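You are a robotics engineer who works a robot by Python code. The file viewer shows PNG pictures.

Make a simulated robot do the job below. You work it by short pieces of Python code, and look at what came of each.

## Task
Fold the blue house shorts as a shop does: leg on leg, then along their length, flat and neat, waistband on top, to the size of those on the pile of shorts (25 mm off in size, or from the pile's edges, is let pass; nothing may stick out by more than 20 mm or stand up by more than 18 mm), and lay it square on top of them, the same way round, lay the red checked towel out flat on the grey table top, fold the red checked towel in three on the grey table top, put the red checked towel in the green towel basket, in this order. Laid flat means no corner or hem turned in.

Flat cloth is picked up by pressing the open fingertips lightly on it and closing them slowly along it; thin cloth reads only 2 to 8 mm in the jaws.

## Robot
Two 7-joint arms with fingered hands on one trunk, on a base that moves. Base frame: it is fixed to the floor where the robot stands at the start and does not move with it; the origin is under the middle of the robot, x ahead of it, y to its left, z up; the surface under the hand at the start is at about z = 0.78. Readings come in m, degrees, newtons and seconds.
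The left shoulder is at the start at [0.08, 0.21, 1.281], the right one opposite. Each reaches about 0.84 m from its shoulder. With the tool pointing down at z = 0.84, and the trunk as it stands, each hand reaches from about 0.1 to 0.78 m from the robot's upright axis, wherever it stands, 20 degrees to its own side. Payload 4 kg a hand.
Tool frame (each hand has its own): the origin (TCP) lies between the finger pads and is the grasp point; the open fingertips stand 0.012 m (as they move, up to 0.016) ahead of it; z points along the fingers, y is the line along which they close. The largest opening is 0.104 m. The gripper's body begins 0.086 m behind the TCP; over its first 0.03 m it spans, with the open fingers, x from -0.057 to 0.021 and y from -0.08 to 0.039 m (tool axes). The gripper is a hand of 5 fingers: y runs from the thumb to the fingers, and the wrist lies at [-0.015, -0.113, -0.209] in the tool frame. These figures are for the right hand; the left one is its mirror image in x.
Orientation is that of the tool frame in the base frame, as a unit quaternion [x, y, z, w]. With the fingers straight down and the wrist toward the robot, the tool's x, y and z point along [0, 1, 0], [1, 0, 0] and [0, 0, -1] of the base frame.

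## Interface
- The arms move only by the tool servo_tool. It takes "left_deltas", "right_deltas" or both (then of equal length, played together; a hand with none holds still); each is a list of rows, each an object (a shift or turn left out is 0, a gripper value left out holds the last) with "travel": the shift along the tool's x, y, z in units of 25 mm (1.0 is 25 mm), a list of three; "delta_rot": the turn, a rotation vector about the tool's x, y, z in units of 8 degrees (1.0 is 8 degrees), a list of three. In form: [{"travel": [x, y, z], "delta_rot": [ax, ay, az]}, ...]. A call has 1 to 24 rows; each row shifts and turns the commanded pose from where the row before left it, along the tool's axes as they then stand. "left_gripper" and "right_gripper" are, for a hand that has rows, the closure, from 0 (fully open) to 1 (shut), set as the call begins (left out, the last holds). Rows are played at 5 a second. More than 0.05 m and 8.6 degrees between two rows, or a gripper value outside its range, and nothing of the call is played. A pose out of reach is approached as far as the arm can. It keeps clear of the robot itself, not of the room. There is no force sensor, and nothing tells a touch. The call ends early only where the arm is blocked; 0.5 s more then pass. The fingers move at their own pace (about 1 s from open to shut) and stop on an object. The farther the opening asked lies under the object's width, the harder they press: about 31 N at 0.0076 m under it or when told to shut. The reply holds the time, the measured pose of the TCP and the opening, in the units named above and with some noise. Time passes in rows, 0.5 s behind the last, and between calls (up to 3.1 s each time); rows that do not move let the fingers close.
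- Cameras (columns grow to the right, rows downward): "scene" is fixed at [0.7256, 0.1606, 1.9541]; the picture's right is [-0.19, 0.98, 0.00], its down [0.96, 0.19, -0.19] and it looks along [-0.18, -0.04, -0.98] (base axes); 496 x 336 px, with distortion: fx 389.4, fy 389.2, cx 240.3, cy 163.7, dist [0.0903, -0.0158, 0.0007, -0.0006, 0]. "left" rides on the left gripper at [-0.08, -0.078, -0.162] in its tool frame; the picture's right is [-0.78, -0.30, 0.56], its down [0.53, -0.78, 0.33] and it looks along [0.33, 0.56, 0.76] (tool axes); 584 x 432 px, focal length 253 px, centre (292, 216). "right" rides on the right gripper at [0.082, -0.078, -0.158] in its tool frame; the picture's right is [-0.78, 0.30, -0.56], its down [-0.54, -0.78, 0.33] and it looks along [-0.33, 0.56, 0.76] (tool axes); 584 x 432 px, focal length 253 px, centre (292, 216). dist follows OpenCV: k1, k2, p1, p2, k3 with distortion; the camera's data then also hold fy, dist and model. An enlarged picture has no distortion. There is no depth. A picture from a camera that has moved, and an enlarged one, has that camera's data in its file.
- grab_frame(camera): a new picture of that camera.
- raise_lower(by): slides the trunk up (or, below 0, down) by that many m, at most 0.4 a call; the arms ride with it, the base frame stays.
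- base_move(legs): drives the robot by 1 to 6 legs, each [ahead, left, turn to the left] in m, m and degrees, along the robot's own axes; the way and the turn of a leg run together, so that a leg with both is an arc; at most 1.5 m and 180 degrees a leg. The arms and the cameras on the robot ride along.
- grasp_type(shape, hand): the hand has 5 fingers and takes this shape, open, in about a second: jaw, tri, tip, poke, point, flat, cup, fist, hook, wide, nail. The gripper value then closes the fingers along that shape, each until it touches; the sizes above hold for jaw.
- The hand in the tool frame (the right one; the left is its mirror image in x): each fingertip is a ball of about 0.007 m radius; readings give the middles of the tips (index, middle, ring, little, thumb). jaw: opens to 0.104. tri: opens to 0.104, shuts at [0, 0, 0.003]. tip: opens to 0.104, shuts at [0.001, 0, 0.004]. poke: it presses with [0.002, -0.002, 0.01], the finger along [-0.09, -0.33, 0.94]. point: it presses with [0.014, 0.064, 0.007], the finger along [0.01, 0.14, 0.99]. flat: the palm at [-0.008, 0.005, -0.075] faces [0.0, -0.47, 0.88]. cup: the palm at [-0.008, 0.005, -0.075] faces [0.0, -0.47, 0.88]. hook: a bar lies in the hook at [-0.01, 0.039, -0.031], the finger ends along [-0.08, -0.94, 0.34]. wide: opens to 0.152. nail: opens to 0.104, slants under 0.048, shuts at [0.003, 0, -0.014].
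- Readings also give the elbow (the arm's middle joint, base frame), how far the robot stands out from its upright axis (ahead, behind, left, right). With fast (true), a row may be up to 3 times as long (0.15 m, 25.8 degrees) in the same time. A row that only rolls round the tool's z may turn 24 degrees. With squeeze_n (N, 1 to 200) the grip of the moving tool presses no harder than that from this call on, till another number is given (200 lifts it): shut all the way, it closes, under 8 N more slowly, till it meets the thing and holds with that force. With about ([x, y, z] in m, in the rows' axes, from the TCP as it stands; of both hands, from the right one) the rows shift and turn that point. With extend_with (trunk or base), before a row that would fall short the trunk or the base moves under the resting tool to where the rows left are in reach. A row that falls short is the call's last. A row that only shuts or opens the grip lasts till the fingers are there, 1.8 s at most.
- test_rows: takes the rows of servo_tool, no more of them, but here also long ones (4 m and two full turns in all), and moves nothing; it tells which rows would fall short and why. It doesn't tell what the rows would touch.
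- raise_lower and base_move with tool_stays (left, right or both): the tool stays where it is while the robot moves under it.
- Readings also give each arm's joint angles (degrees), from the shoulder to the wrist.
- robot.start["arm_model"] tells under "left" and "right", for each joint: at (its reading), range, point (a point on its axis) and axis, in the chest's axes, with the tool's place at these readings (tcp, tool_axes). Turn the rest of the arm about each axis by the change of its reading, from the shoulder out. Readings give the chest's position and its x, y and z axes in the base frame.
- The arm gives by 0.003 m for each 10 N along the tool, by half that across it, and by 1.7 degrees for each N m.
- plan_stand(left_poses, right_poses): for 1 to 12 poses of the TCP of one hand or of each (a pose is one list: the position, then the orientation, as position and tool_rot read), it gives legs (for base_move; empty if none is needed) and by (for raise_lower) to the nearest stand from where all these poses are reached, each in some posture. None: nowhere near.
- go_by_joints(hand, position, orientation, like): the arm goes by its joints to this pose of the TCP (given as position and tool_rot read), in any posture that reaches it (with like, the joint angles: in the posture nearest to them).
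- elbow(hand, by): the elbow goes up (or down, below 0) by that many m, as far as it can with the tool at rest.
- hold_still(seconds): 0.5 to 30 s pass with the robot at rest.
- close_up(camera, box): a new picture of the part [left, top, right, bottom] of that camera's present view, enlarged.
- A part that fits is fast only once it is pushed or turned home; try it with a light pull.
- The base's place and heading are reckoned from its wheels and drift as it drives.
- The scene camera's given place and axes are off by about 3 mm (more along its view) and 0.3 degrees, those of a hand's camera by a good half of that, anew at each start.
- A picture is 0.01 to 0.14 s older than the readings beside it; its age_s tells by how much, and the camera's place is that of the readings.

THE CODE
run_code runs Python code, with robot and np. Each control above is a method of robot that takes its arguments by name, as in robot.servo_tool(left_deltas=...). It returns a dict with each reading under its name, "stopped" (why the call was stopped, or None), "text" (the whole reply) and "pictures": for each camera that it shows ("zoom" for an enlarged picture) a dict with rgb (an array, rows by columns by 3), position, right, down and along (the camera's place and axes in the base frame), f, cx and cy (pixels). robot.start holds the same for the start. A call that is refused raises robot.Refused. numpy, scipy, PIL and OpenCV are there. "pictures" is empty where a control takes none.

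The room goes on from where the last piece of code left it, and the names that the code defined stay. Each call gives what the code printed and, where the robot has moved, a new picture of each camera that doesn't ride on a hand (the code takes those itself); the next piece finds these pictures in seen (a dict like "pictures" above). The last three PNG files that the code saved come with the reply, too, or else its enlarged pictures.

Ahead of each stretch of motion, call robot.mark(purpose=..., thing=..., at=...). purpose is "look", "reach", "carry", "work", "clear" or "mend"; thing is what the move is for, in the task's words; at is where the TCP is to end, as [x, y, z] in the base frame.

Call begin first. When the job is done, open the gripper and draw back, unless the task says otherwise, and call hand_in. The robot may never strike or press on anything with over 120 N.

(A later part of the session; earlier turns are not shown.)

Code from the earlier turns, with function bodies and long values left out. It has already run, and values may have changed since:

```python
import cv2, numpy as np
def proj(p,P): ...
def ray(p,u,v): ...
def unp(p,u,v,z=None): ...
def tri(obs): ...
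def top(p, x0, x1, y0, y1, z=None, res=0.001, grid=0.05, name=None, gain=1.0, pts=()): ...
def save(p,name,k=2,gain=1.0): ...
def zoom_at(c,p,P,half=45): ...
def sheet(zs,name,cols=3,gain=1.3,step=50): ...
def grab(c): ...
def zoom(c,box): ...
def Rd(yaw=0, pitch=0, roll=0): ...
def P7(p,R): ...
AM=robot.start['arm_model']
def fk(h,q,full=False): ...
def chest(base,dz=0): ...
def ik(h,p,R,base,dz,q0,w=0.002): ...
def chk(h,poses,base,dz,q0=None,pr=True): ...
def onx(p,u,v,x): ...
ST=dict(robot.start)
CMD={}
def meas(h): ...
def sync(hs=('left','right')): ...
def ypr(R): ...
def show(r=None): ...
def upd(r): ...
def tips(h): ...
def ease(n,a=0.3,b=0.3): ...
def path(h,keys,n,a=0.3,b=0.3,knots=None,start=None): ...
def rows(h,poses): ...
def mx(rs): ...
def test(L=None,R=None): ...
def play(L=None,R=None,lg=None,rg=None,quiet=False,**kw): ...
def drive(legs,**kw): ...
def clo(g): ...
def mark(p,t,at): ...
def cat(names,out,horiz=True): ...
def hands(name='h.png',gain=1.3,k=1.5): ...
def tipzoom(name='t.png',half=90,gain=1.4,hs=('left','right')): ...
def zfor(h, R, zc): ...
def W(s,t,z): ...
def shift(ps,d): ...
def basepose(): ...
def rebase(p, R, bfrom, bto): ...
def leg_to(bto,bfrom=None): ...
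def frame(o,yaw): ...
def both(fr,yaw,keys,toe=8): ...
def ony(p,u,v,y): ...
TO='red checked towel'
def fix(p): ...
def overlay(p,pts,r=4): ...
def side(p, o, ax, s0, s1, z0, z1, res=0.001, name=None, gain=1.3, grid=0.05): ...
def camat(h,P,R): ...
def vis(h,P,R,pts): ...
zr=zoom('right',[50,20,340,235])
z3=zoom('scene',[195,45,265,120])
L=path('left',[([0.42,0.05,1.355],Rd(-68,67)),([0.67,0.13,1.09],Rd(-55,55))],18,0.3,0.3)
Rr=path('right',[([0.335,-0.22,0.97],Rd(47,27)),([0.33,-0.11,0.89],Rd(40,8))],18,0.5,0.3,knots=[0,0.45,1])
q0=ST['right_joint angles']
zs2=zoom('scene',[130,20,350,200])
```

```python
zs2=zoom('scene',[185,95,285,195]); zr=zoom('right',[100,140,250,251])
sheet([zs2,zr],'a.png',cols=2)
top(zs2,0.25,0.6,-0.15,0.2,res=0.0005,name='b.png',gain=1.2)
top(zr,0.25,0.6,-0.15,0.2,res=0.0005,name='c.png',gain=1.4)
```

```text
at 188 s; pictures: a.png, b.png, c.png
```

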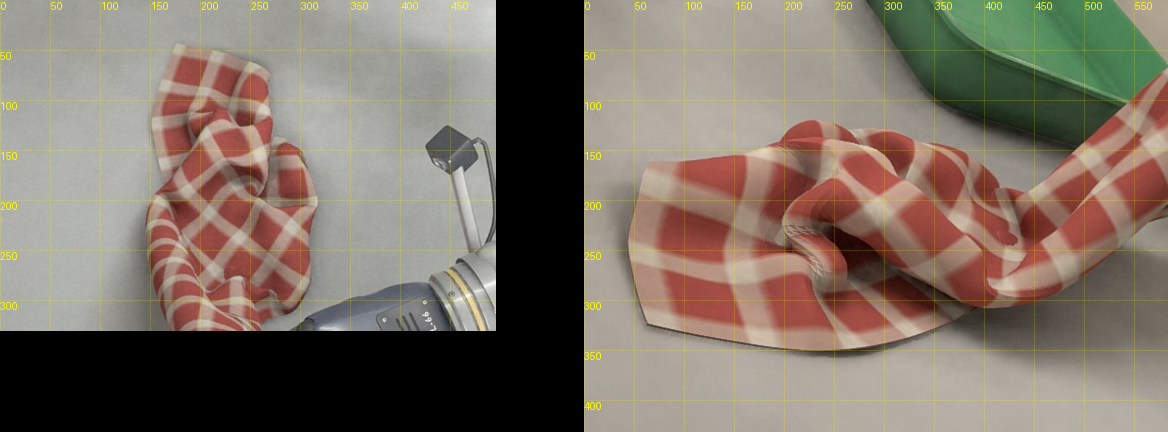

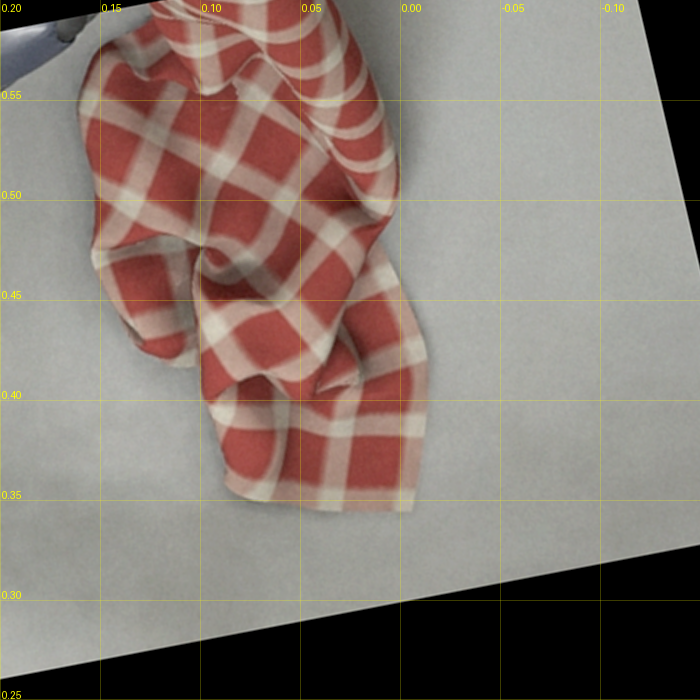

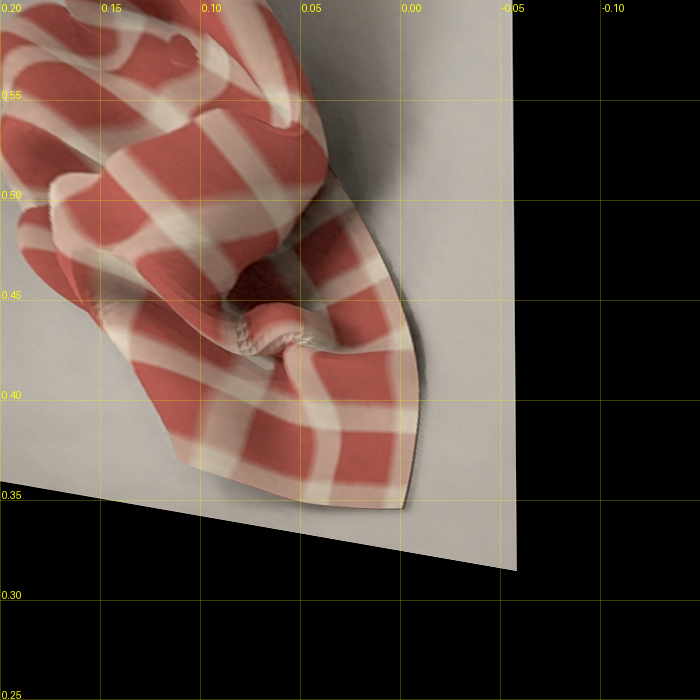

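```python
A0=np.array([0.3455,-0.003]);u=np.array([1,1])/2**.5
print(np.round(np.array(ST['right_fingertips']),4), AM['right']['range'])
Pp=np.r_[A0+0.028*u,0.792]
poses=[(Pp+[0,0,0.06],Rd(45,2)),(Pp,Rd(45,2)),([0.33,-0.2,1.0],Rd(55,25)),([0.36,-0.36,1.1],Rd(60,40)),([0.55,-0.38,0.84],Rd(50,30))]
for seed in [ST['right_joint angles'],[-40,14,-16,90,-38,-88,68],[0,30,-20,100,0,-70,0],[20,20,-30,100,20,-70,-30]]:
    print(seed);_=chk('right',poses,basepose(),0,seed)
Rr=path('right',[([0.345,-0.08,0.90],Rd(47,12)),(Pp+[0,0,0.04],Rd(45,2)),(Pp,Rd(45,2))],14)
t=test(None,Rr)
```

```text
[[ 0.0059  0.0307  0.0042]
 [-0.0108  0.0334  0.004 ]
 [-0.0271  0.0318  0.0005]
 [-0.0421  0.0345 -0.0116]
 [-0.0009 -0.0335  0.0028]] [[-107.0, 107.0], [-66.0, 124.0], [-147.0, 147.0], [2.0, 147.0], [-164.0, 164.0], [-115.0, 115.0], [-172.0, 172.0]]
[95.6, 10.8, -33.3, 99.6, 84.6, -115.5, -77.6]
r [0.365 0.017 0.852] err 0.000 0.0 marg 37 [ 52. -23. -53. 110.  12. -70. -53.] [-0.01 -0.05  1.01]
r [0.365 0.017 0.792] err 0.000 0.0 marg 44 [ 47. -22. -46. 100.  17. -60. -57.] [-0.01 -0.06  1.01]
r [ 0.33 -0.2   1.  ] err 0.000 0.0 marg 0 [  97.    8.  -45.  113.   77. -115.  -70.] [ 0.07 -0.17  0.98]
r [ 0.36 -0.36  1.1 ] err 0.000 0.0 marg 10 [  95.   54.  -55.   73.  123. -105.  -77.] [ 0.04 -0.38  1.09]
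r [ 0.55 -0.38  0.84] err 0.007 2.4 marg 0 [  49.   58.  -35.    2.  101.  -83. -121.] [ 0.24 -0.34  1.11]
[-40, 14, -16, 90, -38, -88, 68]
r [0.365 0.017 0.852] err 0.000 0.0 marg 37 [-33. -11.  12. 110.  19. -64. -27.] [ 0.02 -0.18  0.99]
r [0.365 0.017 0.792] err 0.000 0.0 marg 47 [ -4. -13. -12. 100.  20. -54. -38.] [-0.   -0.15  0.99]
r [ 0.33 -0.2   1.  ] err 0.000 0.0 marg 0 [  97.    8.  -45.  113.   77. -115.  -70.] [ 0.07 -0.17  0.98]
r [ 0.36 -0.36  1.1 ] err 0.000 0.0 marg 10 [  95.   54.  -55.   73.  123. -105.  -77.] [ 0.04 -0.38  1.09]
r [ 0.55 -0.38  0.84] err 0.007 2.4 marg 0 [  49.   58.  -35.    2.  101.  -83. -121.] [ 0.24 -0.34  1.11]
[0, 30, -20, 100, 0, -70, 0]
r [0.365 0.017 0.852] err 0.000 0.0 marg 37 [ -3. -11. -13. 110.  18. -65. -33.] [ 0.01 -0.15  0.99]
r [0.365 0.017 0.792] err 0.000 0.0 marg 47 [ -4. -13. -12. 100.  20. -54. -38.] [-0.   -0.15  0.99]
r [ 0.33 -0.2   1.  ] err 0.000 0.0 marg 0 [  97.    8.  -45.  113.   77. -115.  -70.] [ 0.07 -0.17  0.98]
r [ 0.36 -0.36  1.1 ] err 0.000 0.0 marg 10 [  95.   54.  -55.   73.  123. -105.  -77.] [ 0.04 -0.38  1.09]
r [ 0.55 -0.38  0.84] err 0.007 2.4 marg 0 [  49.   58.  -35.    2.  101.  -83. -121.] [ 0.24 -0.34  1.11]
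[20, 20, -30, 100, 20, -70, -30]
r [0.365 0.017 0.852] err 0.000 0.0 marg 37 [ 14. -13. -28. 110.  17. -67. -37.] [ 0.   -0.13  0.99]
r [0.365 0.017 0.792] err 0.000 0.0 marg 47 [ 14. -14. -25. 100.  20. -56. -43.] [-0.01 -0.13  0.99]
r [ 0.33 -0.2   1.  ] err 0.000 0.0 marg 0 [  97.    8.  -45.  113.   77. -115.  -70.] [ 0.07 -0.17  0.98]
r [ 0.36 -0.36  1.1 ] err 0.000 0.0 marg 10 [  95.   54.  -55.   73.  123. -105.  -77.] [ 0.04 -0.38  1.09]
r [ 0.55 -0.38  0.84] err 0.007 2.4 marg 0 [  49.   58.  -35.    2.  101.  -83. -121.] [ 0.24 -0.34  1.11]
R max (np.float64(0.044), np.float64(4.2))
every row is in reach
right fingertips at the last pose, as now bent (base frame): [[0.383, 0.044, 0.789], [0.397, 0.033, 0.789], [0.407, 0.021, 0.793], [0.42, 0.012, 0.805], [0.342, -0.006, 0.788]]
at 188 s; pictures: scene
```

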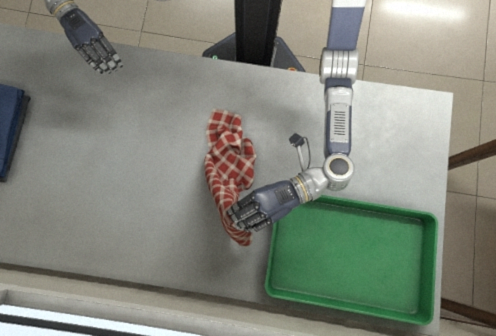

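```python
Rr=path('right',[([0.35,-0.09,0.91],Rd(47,14)),(Pp+[0,0,0.035],Rd(45,2))],12)
t=test(None,Rr)
if 'every row is in reach' in t:
    mark('reach',TO,Pp)
    play(None,Rr,rg=clo(0.036))
    pl,pr=hands()
    print(np.round(tips('right'),4))
    top(pr,0.28,0.48,-0.08,0.12,res=0.0003,name='b.png',gain=1.4,grid=0.02,pts=tips('right'))
```

```text
R max (np.float64(0.038), np.float64(4.3))
every row is in reach
right fingertips at the last pose, as now bent (base frame): [[0.383, 0.043, 0.824], [0.397, 0.033, 0.824], [0.407, 0.021, 0.828], [0.42, 0.012, 0.84], [0.342, -0.006, 0.823]]
l [0.6694 0.133  1.0902] [-54.5  55.   -0.4] open 0.0 dcmd [-0.6  3.   0.2] q [ 16  38 -11  65  92 -59 -76]
r [0.3652 0.0173 0.8268] [45.   1.9  0. ] open 0.036 dcmd [-0.1  0.5 -0.2] q [ 69 -36 -55 106   8 -68 -72]
t 191.6 base [0.0084, 0.0656, -1.0] chest z 1.2804
[[ 0.3789  0.0394  0.8241]
 [ 0.3921  0.0282  0.8232]
 [ 0.4022  0.0168  0.8278]
 [ 0.4139  0.0076  0.8391]
 [ 0.3469 -0.0006  0.8232]]
at 192 s; pictures: scene, h.png, b.png
```

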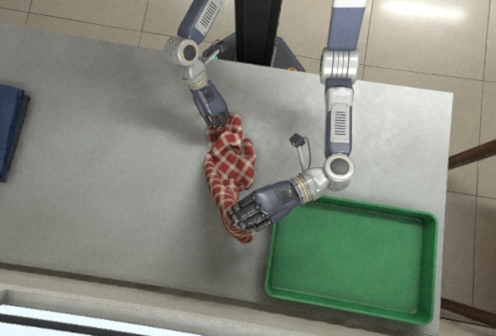

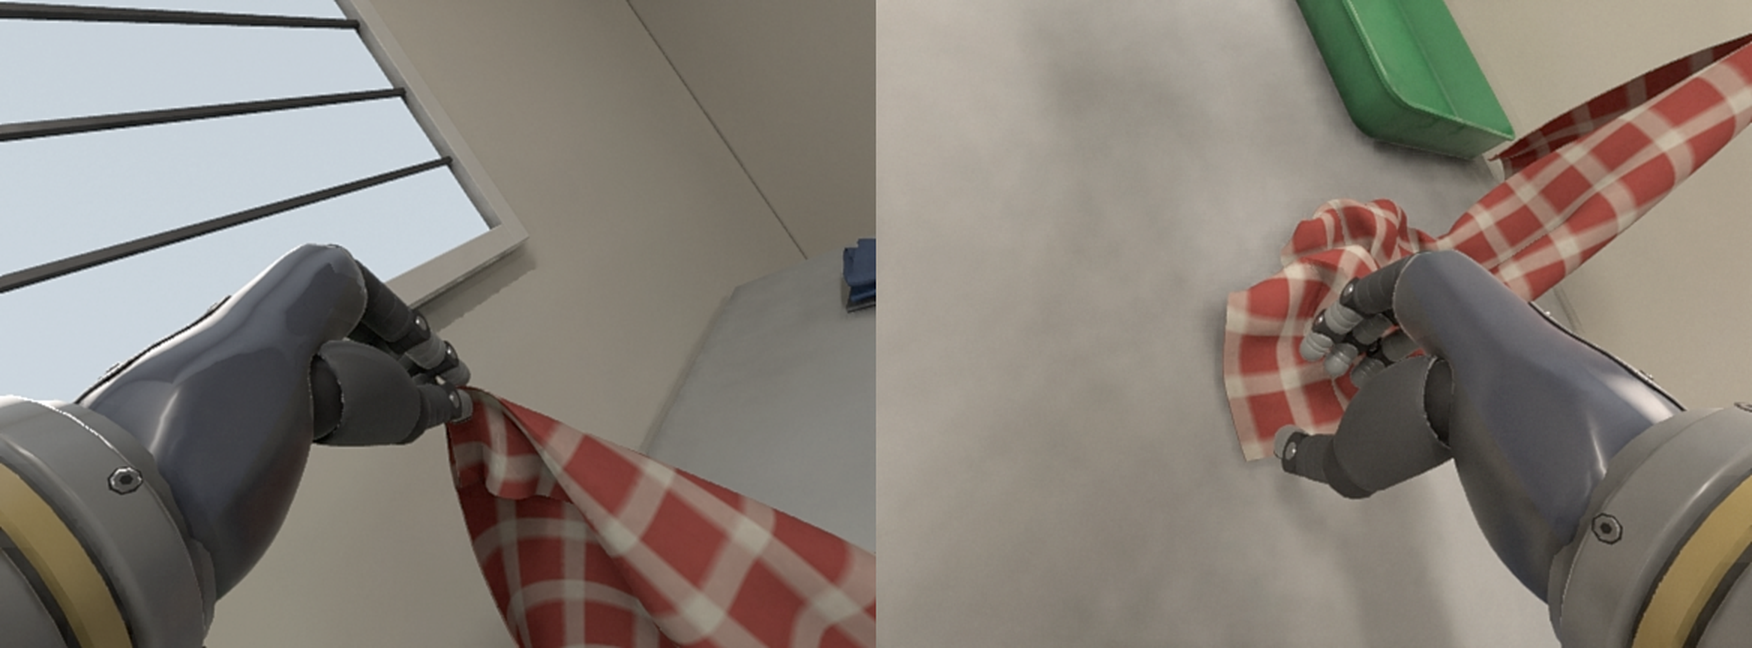

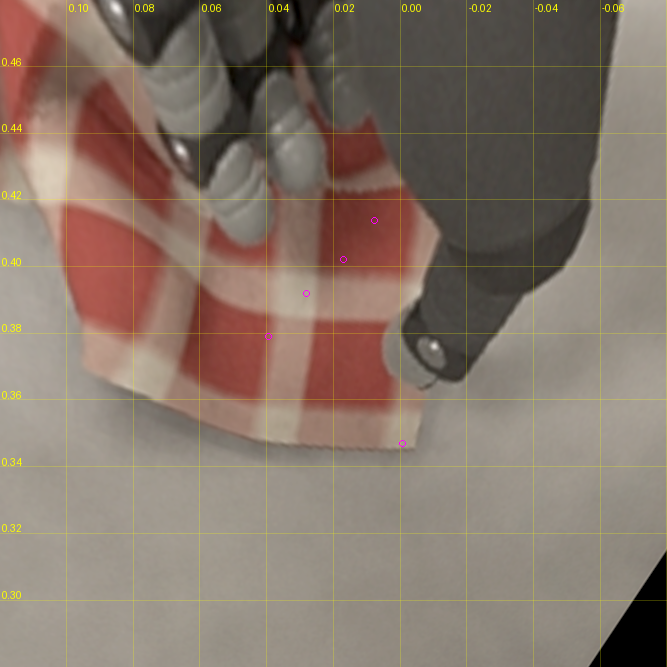

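```python
P1=np.array([Pp[0]+0.0005,Pp[1]-0.002,0.791])
play(None,path('right',[(P1,Rd(45,2))],4,0.2,0.5))
P2=P1+np.r_[0.008*u,0.0005]
Rr=path('right',[(P2,Rd(45,2))],4,0.1,0.1);Rr+= [Rr[-1]]*2
play(None,Rr,rg=1.0,squeeze_n=7)
pr=grab('right');z=zoom_at('right',pr,CMD['right'][0],60);sheet([z],'a.png',cols=1)
print(np.round(tips('right'),4))
```

```text
l [0.6687 0.133  1.0906] [-54.6  55.1  -0.3] open 0.0 dcmd [-1.3  3.   0.6] q [ 15  38 -11  65  92 -59 -76]
r [0.366  0.0144 0.7932] [45.   1.8 -0.1] open 0.0365 dcmd [ 0.2 -0.4  2.2] q [ 69 -34 -52 100  11 -64 -75]
t 192.8 base [0.0084, 0.0656, -1.0] chest z 1.2806
l [0.6691 0.133  1.0905] [-54.6  55.2  -0.4] open 0.0 dcmd [-0.9  3.   0.5] q [ 15  38 -11  65  92 -59 -76]
r [0.3714 0.0206 0.7934] [45.   1.9 -0.1] open 0.0 dcmd [-0.1  0.1  1.9] q [ 70 -34 -55  99  10 -63 -74]
t 194.4 base [0.0084, 0.0656, -1.0] chest z 1.2805
[[ 0.3724  0.0306  0.7891]
 [ 0.3817  0.0149  0.7888]
 [ 0.3929  0.0035  0.7932]
 [ 0.4028 -0.0085  0.8053]
 [ 0.3647  0.0139  0.7888]]
at 195 s; pictures: scene, a.png
```

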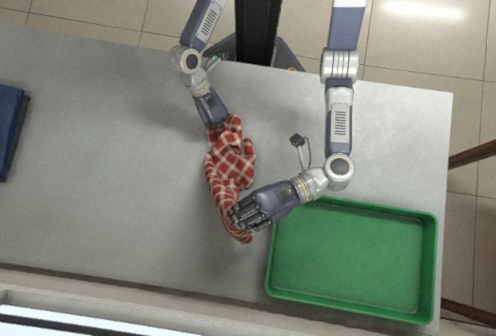

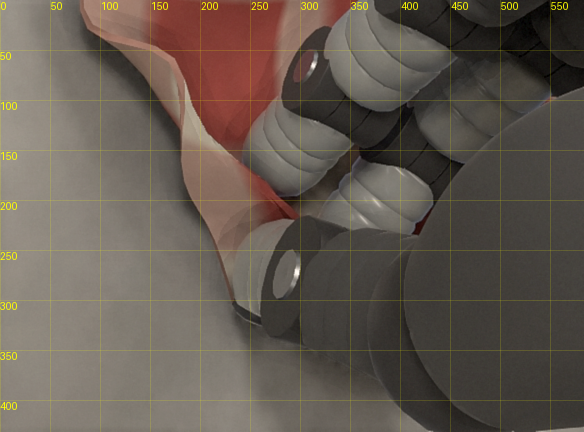

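```python
Rr=path('right',[([0.385,0.0,0.86],Rd(46,12)),([0.41,-0.14,1.04],Rd(52,42)),([0.42,-0.30,1.18],Rd(58,62))],18)
L=path('left',[([0.60,0.17,1.14],Rd(-58,58)),([0.52,0.225,1.18],Rd(-62,62))],18)
print(np.round([np.linalg.norm(a[0]-b[0]) for a,b in zip(L,Rr)],2))
t=test(L,Rr)
_=chk('right',Rr[::3]+[Rr[-1]],basepose(),0,ST['right_joint angles'])
```

```text
[0.43 0.42 0.41 0.39 0.38 0.36 0.36 0.36 0.37 0.38 0.4  0.42 0.45 0.48 0.5  0.52 0.53 0.53]
L max (np.float64(0.016), np.float64(0.8))
R max (np.float64(0.042), np.float64(5.4))
every row is in reach
left fingertips at the last pose, as now bent (base frame): [[0.519, 0.217, 1.184], [0.533, 0.226, 1.182], [0.544, 0.24, 1.179], [0.553, 0.255, 1.188], [0.52, 0.225, 1.172]]
right fingertips at the last pose, as now bent (base frame): [[0.419, -0.291, 1.182], [0.432, -0.301, 1.179], [0.443, -0.314, 1.18], [0.451, -0.33, 1.187], [0.419, -0.301, 1.168]]
r [0.373 0.019 0.797] err 0.000 0.0 marg 41 [ 57. -25. -52.  99.  15. -62. -62.] [-0.   -0.04  1.01]
r [0.383 0.004 0.85 ] err 0.000 0.0 marg 39 [ 49. -21. -43. 108.  27. -67. -64.] [-0.   -0.06  1.01]
r [ 0.398 -0.054  0.946] err 0.000 0.0 marg 31 [ 41. -12. -21. 116.  54. -81. -68.] [ 0.02 -0.1   0.99]
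r [ 0.41  -0.137  1.037] err 0.000 0.0 marg 19 [ 62.   4. -23. 110.  82. -96. -67.] [ 0.08 -0.15  0.98]
r [ 0.417 -0.224  1.12 ] err 0.000 0.0 marg 20 [ 79.  26. -35.  96. 109. -95. -63.] [ 0.09 -0.26  1.  ]
r [ 0.42  -0.286  1.17 ] err 0.000 0.0 marg 19 [ 79.  39. -35.  82. 124. -96. -65.] [ 0.1  -0.32  1.04]
r [ 0.42 -0.3   1.18] err 0.000 0.0 marg 18 [ 79.  41. -34.  79. 127. -97. -65.] [ 0.11 -0.33  1.04]
at 195 s; pictures: scene
```

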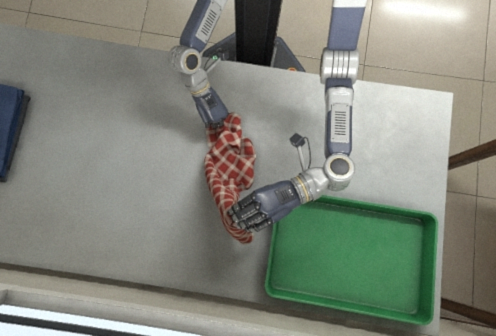

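```python
mark('work',TO,[0.42,-0.30,1.18])
play(L,Rr,lg=1.0,rg=1.0,squeeze_n=15)
pl,pr=hands()
zs2=zoom('scene',[30,0,330,200]);sheet([zs2],'a.png',cols=1)
```

```text
l [0.519  0.2266 1.1806] [-61.8  62.   -0.5] open 0.0 dcmd [-1.   1.6  0.6] q [ 33  28  -5  93 100 -84 -59]
r [ 0.4203 -0.2992  1.1801] [58.2 61.8 -0.1] open 0.0 dcmd [0.3 0.8 0.1] q [ 80  41 -36  80 127 -96 -65]
t 199.4 base [0.0084, 0.0656, -1.0] chest z 1.2807
at 200 s; pictures: scene, h.png, a.png
```

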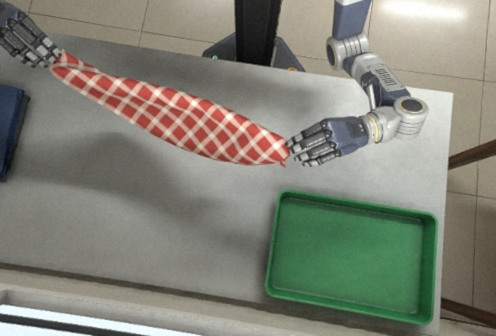

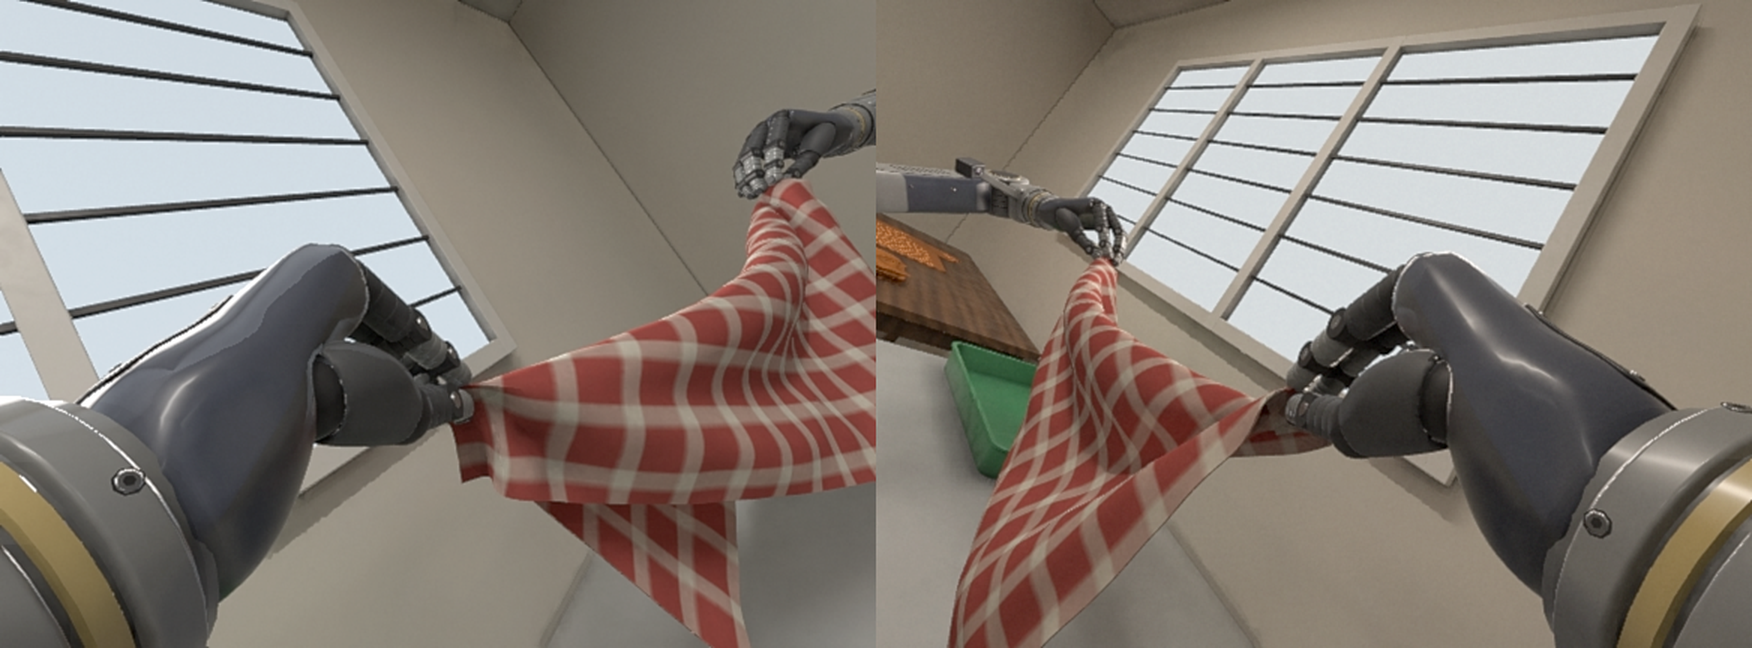

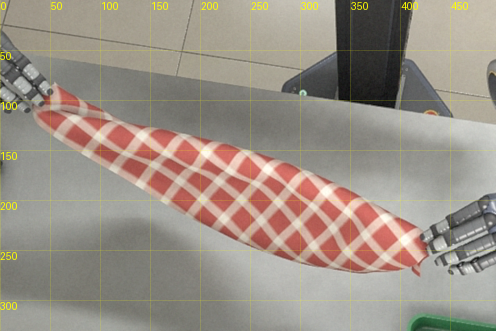

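```python
Rr=path('right',[([0.505,-0.30,1.115],Rd(45,60)),([0.68,-0.285,0.945],Rd(22,50))],16)
L=path('left',[([0.60,0.225,1.115],Rd(-52,60)),([0.76,0.205,0.955],Rd(-32,50))],16)
print(np.round([np.linalg.norm(a[0]-b[0]) for a,b in zip(L,Rr)],2))
t=test(L,Rr)
if 'every row is in reach' in t:
    mark('work',TO,[0.76,0.205,0.955])
    play(L,Rr)
    pl,pr=hands()
    zs2=zoom('scene',[70,70,310,270]);top(zs2,0.3,0.9,-0.4,0.3,res=0.001,name='b.png',gain=1.2)
```

```text
[0.53 0.53 0.53 0.53 0.53 0.53 0.53 0.53 0.53 0.52 0.52 0.51 0.5  0.5  0.5  0.5 ]
L max (np.float64(0.029), np.float64(2.9))
R max (np.float64(0.031), np.float64(3.7))
every row is in reach
left fingertips at the last pose, as now bent (base frame): [[0.764, 0.197, 0.958], [0.772, 0.212, 0.956], [0.774, 0.23, 0.955], [0.776, 0.247, 0.965], [0.759, 0.206, 0.947]]
right fingertips at the last pose, as now bent (base frame): [[0.683, -0.275, 0.946], [0.691, -0.291, 0.944], [0.691, -0.31, 0.945], [0.689, -0.327, 0.954], [0.678, -0.286, 0.936]]
l [0.7596 0.2062 0.9554] [-32.   50.2  -0.2] open 0.0 dcmd [-0.4  1.2  0.4] q [  10   41   -1   38  100  -41 -104]
r [ 0.6801 -0.284   0.9451] [22.2 50.   0.1] open 0.0 dcmd [0.1 1.  0.1] q [  46   36  -34   48  116  -45 -102]
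t 204.2 base [0.0084, 0.0656, -1.0] chest z 1.28
at 204 s; pictures: scene, h.png, b.png
```

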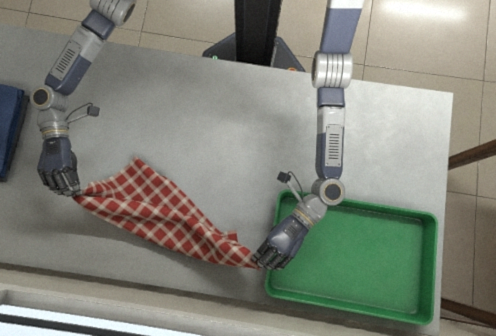

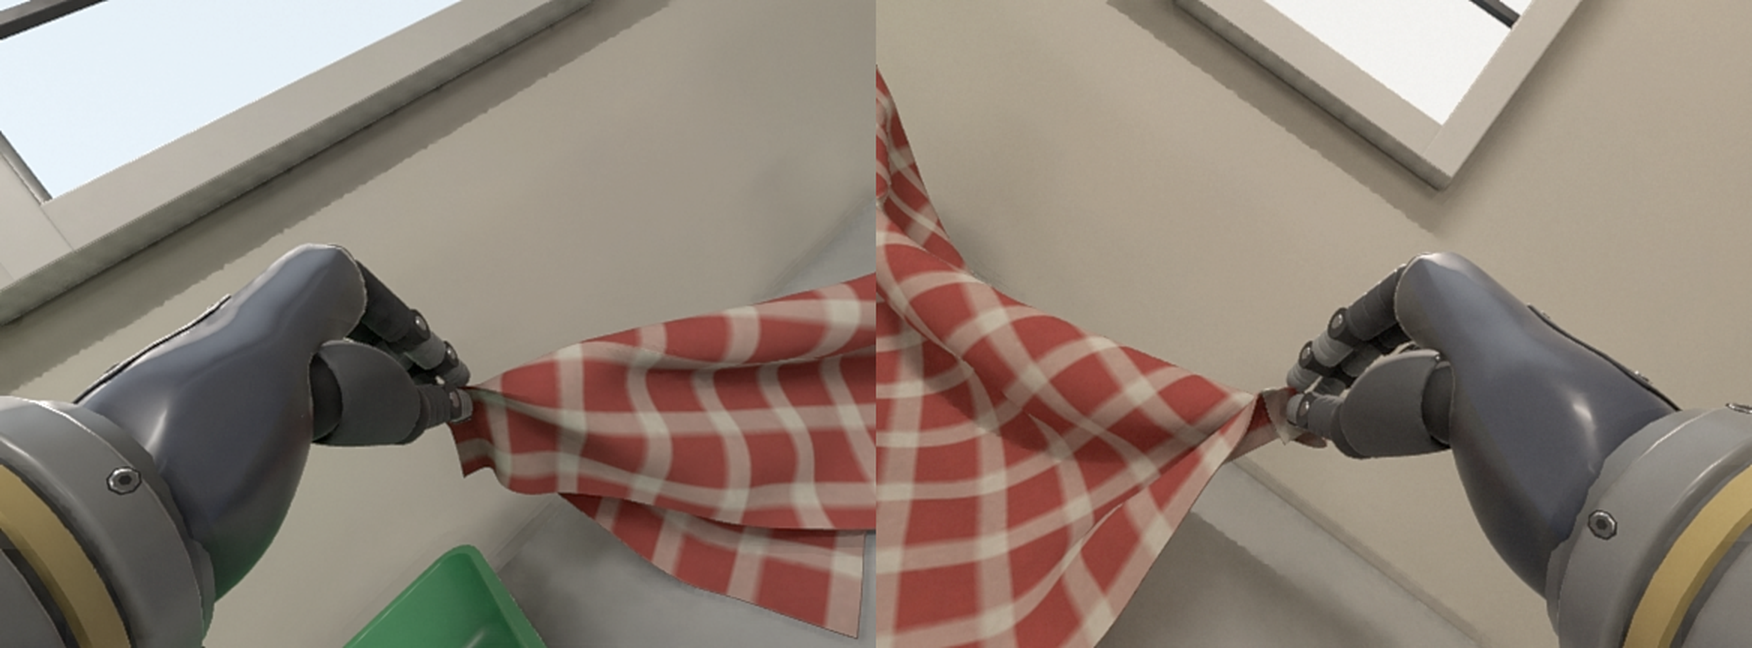

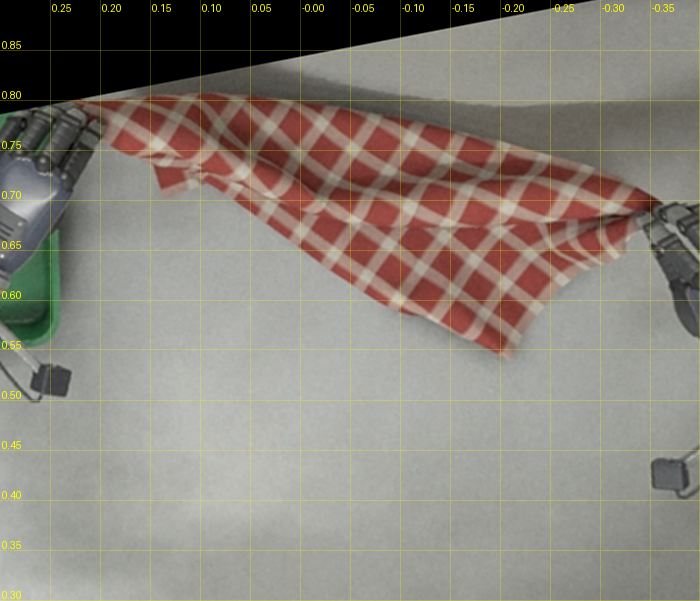

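```python
L=path('left',[([0.745,0.185,0.93],Rd(-30,46)),([0.64,0.09,0.93],Rd(-15,25)),([0.555,-0.04,0.885],Rd(-2,4))],14,0.3,0.3)
Rr=path('right',[([0.645,-0.265,0.945],Rd(46,50))],14)
t=test(L,Rr)
b0=basepose();print(b0)
_=chk('left',[([0.567,-0.204,0.791],Rd(0,2))],[b0[0],b0[1]-0.13,0],0,ST['left_joint angles'])
if 'every row is in reach' in t:
    mark('reach',TO,[0.567,-0.205,0.791])
    play(L,Rr,lg=clo(0.036))
    pl,pr=hands()
```

```text
L max (np.float64(0.037), np.float64(6.2))
R max (np.float64(0.004), np.float64(2.4))
every row is in reach
left fingertips at the last pose, as now bent (base frame): [[0.562, -0.045, 0.881], [0.56, -0.028, 0.881], [0.554, -0.011, 0.886], [0.557, 0.003, 0.898], [0.548, -0.039, 0.88]]
right fingertips at the last pose, as now bent (base frame): [[0.644, -0.254, 0.946], [0.658, -0.266, 0.944], [0.665, -0.283, 0.945], [0.671, -0.3, 0.954], [0.644, -0.266, 0.935]]
[ 0.0084  0.0656 -1.    ]
l [ 0.567 -0.204  0.791] err 0.000 0.0 marg 30 [ -55.   47.   42.   32.  118.   43. -129.] [ 0.2  -0.04  1.07]
l [ 0.5545 -0.0396  0.8853] [-1.9  4.2 -0.3] open 0.038 dcmd [-0.5  0.4  0.3] q [-38  33  -4  66 -25 -68  44]
r [ 0.6451 -0.2647  0.9444] [45.9 49.8 -0.1] open 0.0 dcmd [ 0.1  0.3 -0.6] q [  43   49  -34   26  118  -75 -108]
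t 207.7 base [0.0084, 0.0656, -1.0] chest z 1.28
at 208 s; pictures: scene, h.png
```

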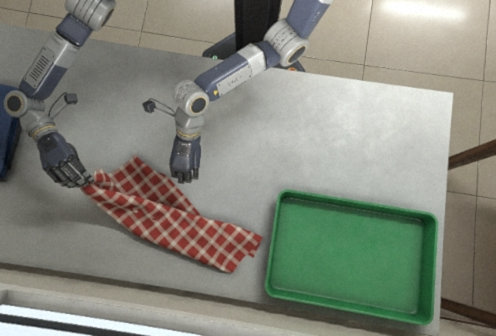

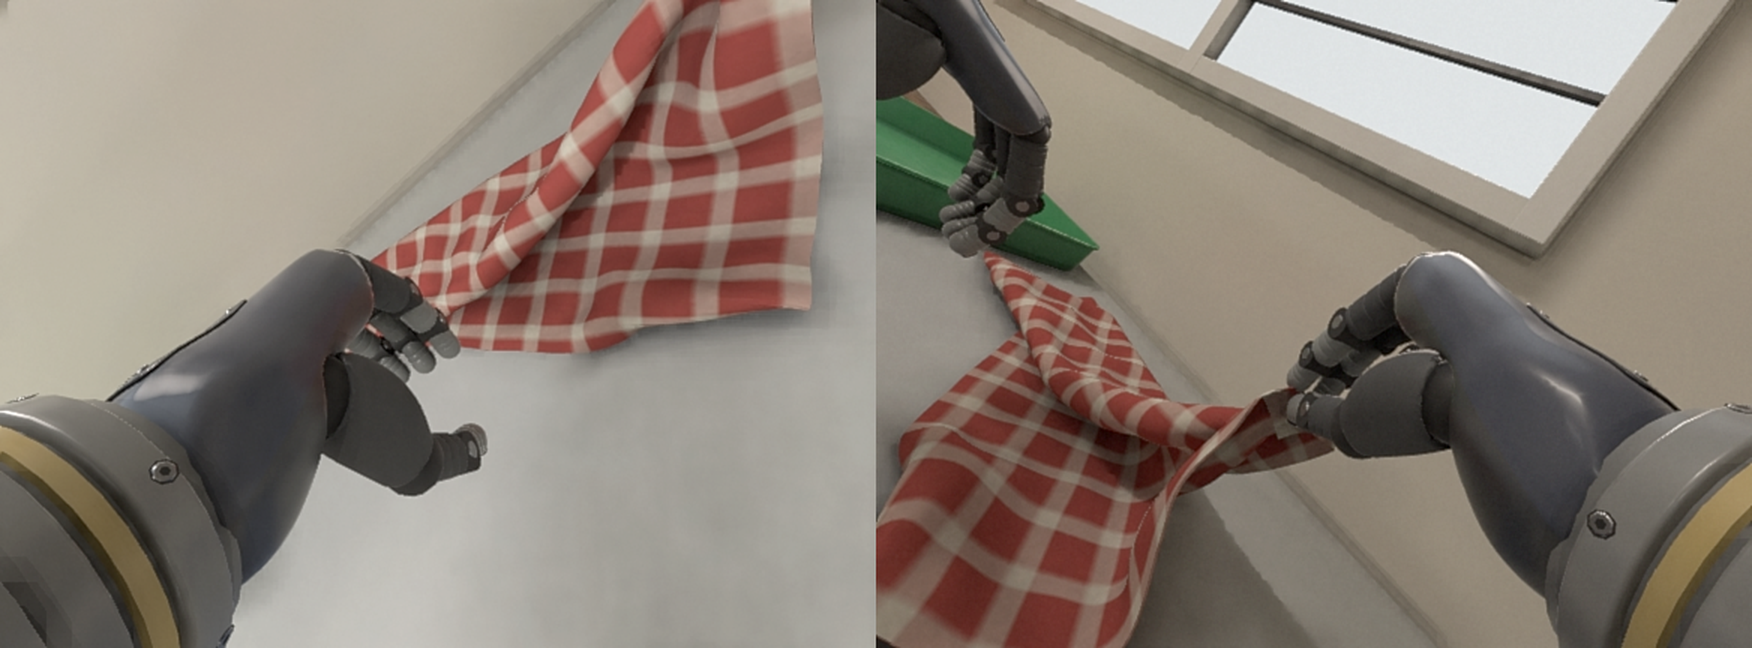

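```python
drive([leg_to([0.0084,-0.062,-1.0])])
pl,pr=hands()
top(pl,0.46,0.70,-0.34,-0.10,res=0.0003,name='b.png',gain=1.4,grid=0.02,pts=tips('left'))
```

```text
l [ 0.5541 -0.1669  0.8855] [-1.9  4.  -0. ] open 0.038 dcmd [0. 0. 0.] q [-38  33  -4  66 -25 -68  44]
r [ 0.6452 -0.3925  0.9444] [46.  49.8 -0. ] open 0.0 dcmd [0. 0. 0.] q [  43   49  -34   26  118  -75 -108]
t 209.6 base [0.0082, -0.0675, -0.6] chest z 1.28
at 210 s; pictures: scene, h.png, b.png
```

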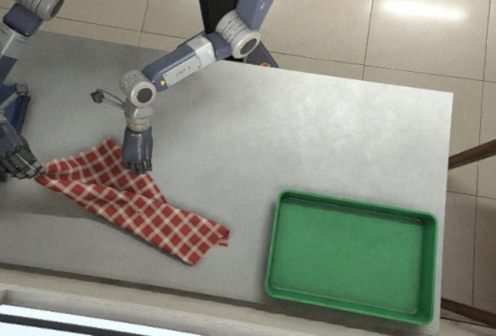

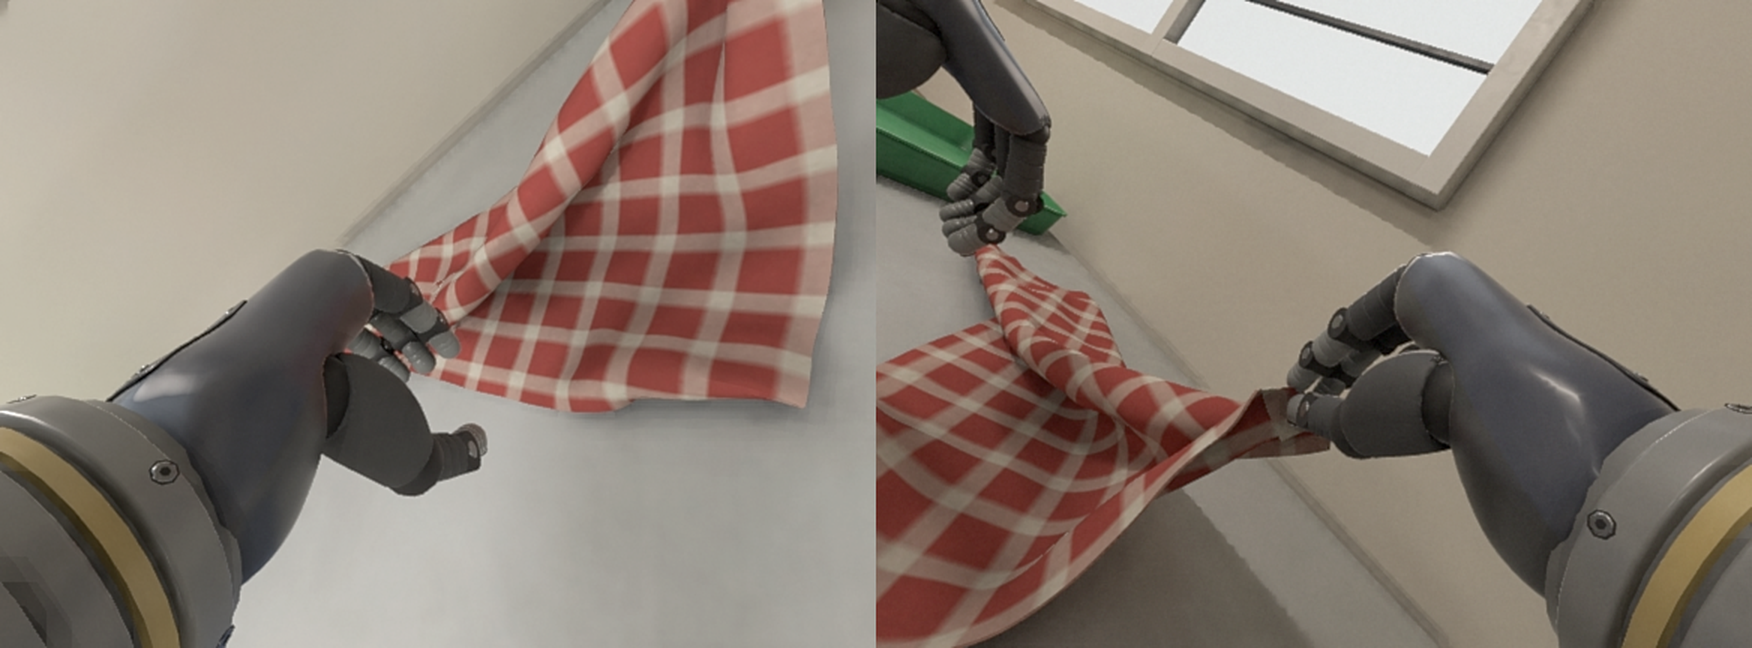

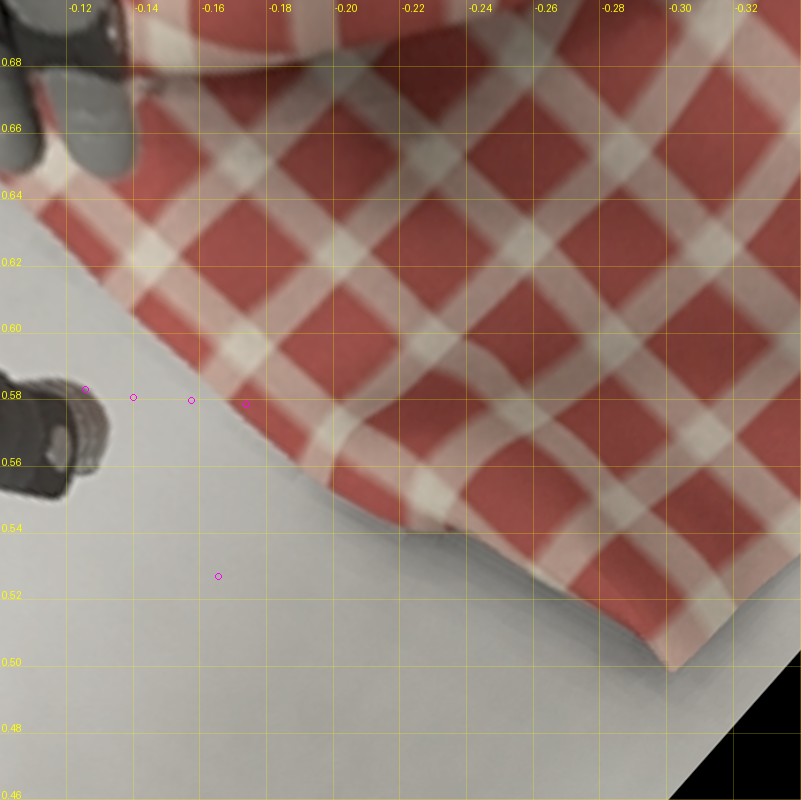

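```python
E=np.array([0.4995,-0.302]);yw=-8;uu=np.array([np.cos(np.radians(yw)),np.sin(np.radians(yw))])
Pl=np.r_[E+0.030*uu,0.791]
L=path('left',[(Pl+[0,0.03,0.055],Rd(yw,2)),(Pl+[0,0,0.03],Rd(yw,2)),(Pl,Rd(yw,2))],10)
t=test(L,None)
print(camat('left',Pl,Rd(yw,2))['position'],camat('right',*CMD['right'])['position'])
_=chk('left',[L[-1]],basepose(),-0.05,ST['left_joint angles'])
z=zoom_at('left',pl,np.r_[E,0.785],60)
ps=grab('scene');z2=zoom_at('scene',ps,np.r_[E,0.785],35);sheet([z,z2],'a.png',cols=2)
```

```text
L max (np.float64(0.03), np.float64(1.4))
every row is in reach
left fingertips at the last pose, as now bent (base frame): [[0.553, -0.316, 0.788], [0.556, -0.299, 0.788], [0.559, -0.283, 0.792], [0.563, -0.268, 0.804], [0.503, -0.302, 0.787]]
[ 0.4366 -0.3724  0.9494] [ 0.4679 -0.4601  0.9883]
l [ 0.529 -0.306  0.791] err 0.000 0.0 marg 24 [-50.  53.  -7.  26. -28. -54.  60.] [ 0.24 -0.03  1.03]
at 210 s; pictures: scene, a.png
```

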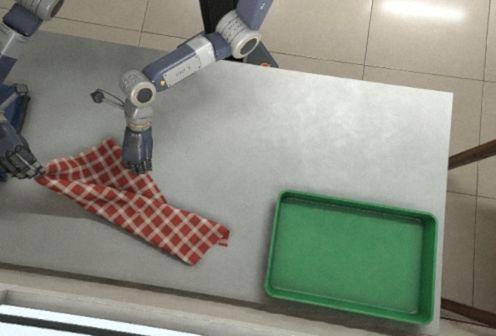

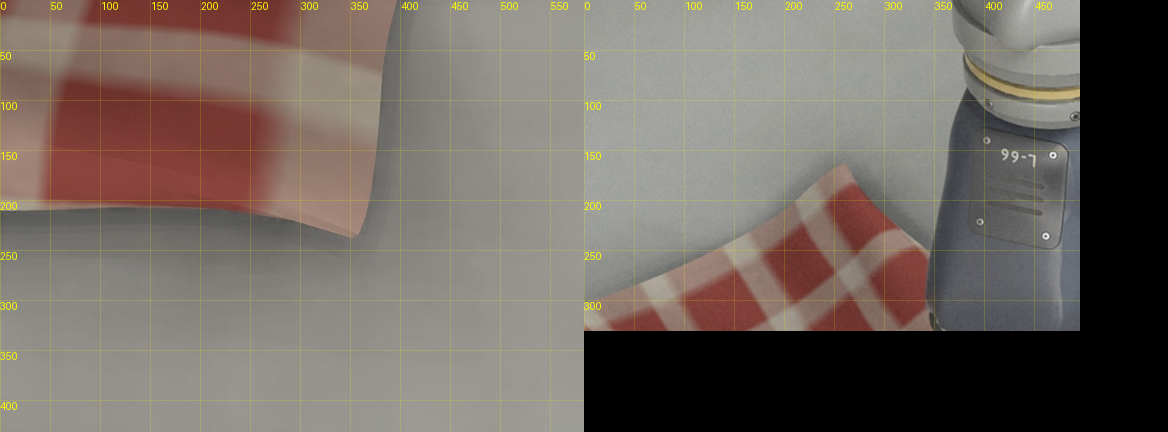

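```python
L=path('left',[(Pl+[0.003,0.035,0.058],Rd(yw,2)),(Pl+[0,0,0.032],Rd(yw,2))],8)
mark('reach',TO,Pl)
play(L,None)
pl,pr=hands()
print(np.round(tips('left'),4))
top(pl,0.44,0.64,-0.40,-0.20,res=0.0003,name='b.png',gain=1.4,grid=0.02,pts=tips('left'))
```

```text
l [ 0.5298 -0.306   0.8226] [-8.2  2.  -0. ] open 0.038 dcmd [ 0.6  0.2 -0.4] q [-50  53  -8  23 -29 -52  62]
r [ 0.6454 -0.3922  0.9441] [46.  49.8 -0. ] open 0.0 dcmd [ 0.2  0.3 -0.3] q [  43   49  -34   26  118  -75 -108]
t 211.6 base [0.0083, -0.0674, -0.6] chest z 1.28
[[ 0.5534 -0.3157  0.8194]
 [ 0.5564 -0.2995  0.8201]
 [ 0.5594 -0.2823  0.8239]
 [ 0.5636 -0.2682  0.8353]
 [ 0.503  -0.3016  0.819 ]]
at 212 s; pictures: scene, h.png, b.png
```

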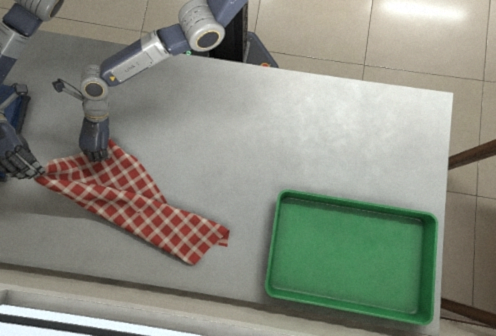

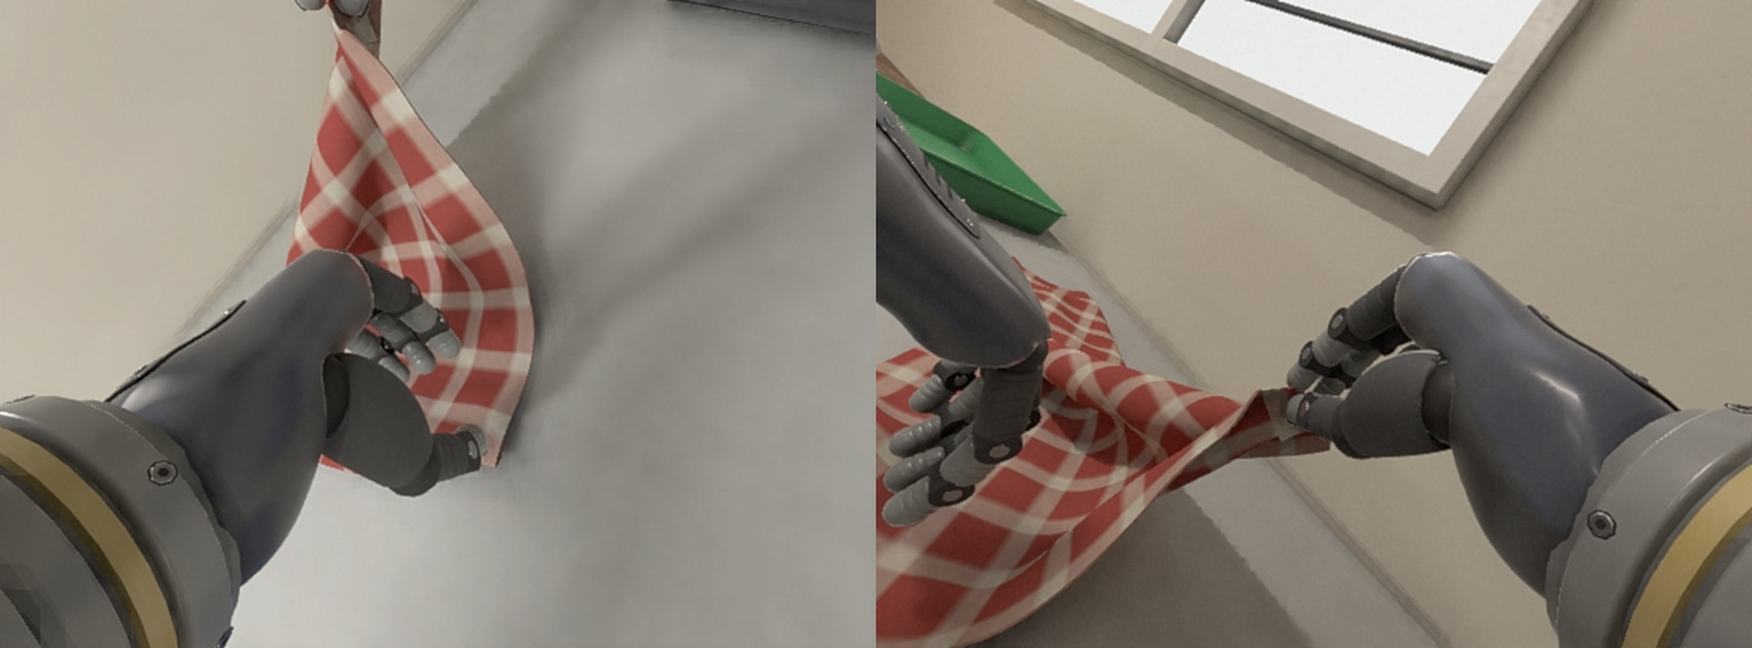

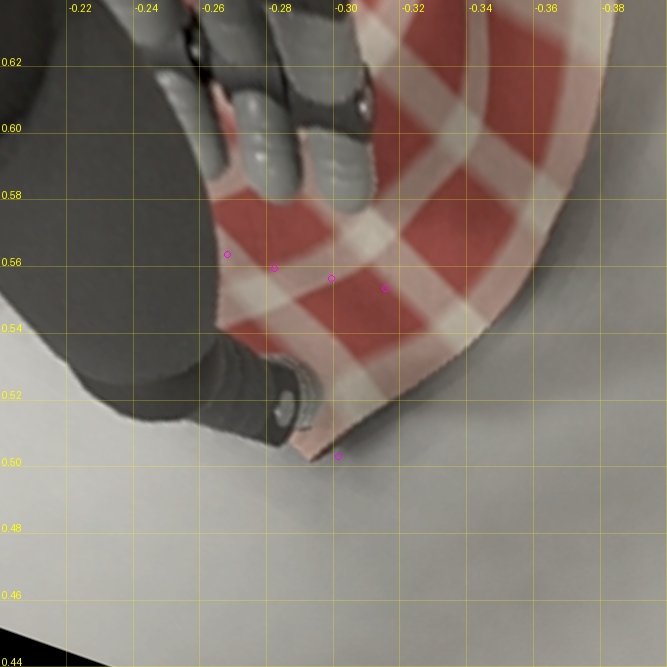

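```python
P1=Pl+np.array([-0.0005,0.004,0.0003])
play(path('left',[(P1,Rd(yw,2))],4,0.2,0.5),None)
P2=P1+np.r_[0.007*uu,0.0005]
L=path('left',[(P2,Rd(yw,2))],4,0.1,0.1);L+= [L[-1]]*2
play(L,None,lg=1.0,squeeze_n=7)
pl,pr=hands();z=zoom_at('left',pl,CMD['left'][0],60);sheet([z],'a.png',cols=1)
print(np.round(tips('left'),4))
```

```text
l [ 0.5289 -0.3032  0.7928] [-8.2  2.  -0.1] open 0.0355 dcmd [ 0.2 -1.   1.5] q [-50  55  -9  13 -31 -45  68]
r [ 0.6448 -0.3921  0.9443] [45.9 49.8 -0.1] open 0.0 dcmd [-0.4  0.4 -0.1] q [  43   49  -34   26  118  -75 -108]
t 212.9 base [0.0082, -0.0674, -0.6] chest z 1.2801
l [ 0.5363 -0.3036  0.792 ] [-8.2  2.  -0.1] open 0.012 dcmd [ 0.7 -0.5  0.2] q [-50  58 -10   8 -31 -43  69]
r [ 0.6452 -0.3922  0.9442] [46.  49.8 -0. ] open 0.0 dcmd [ 0.   0.3 -0.2] q [  43   49  -34   26  118  -75 -108]
t 215.4 base [0.0083, -0.0674, -0.6] chest z 1.28
[[ 0.5458 -0.311   0.7892]
 [ 0.5503 -0.2948  0.7897]
 [ 0.5486 -0.2777  0.7924]
 [ 0.5525 -0.262   0.8048]
 [ 0.5284 -0.3023  0.7903]]
at 216 s; pictures: scene, h.png, a.png
```

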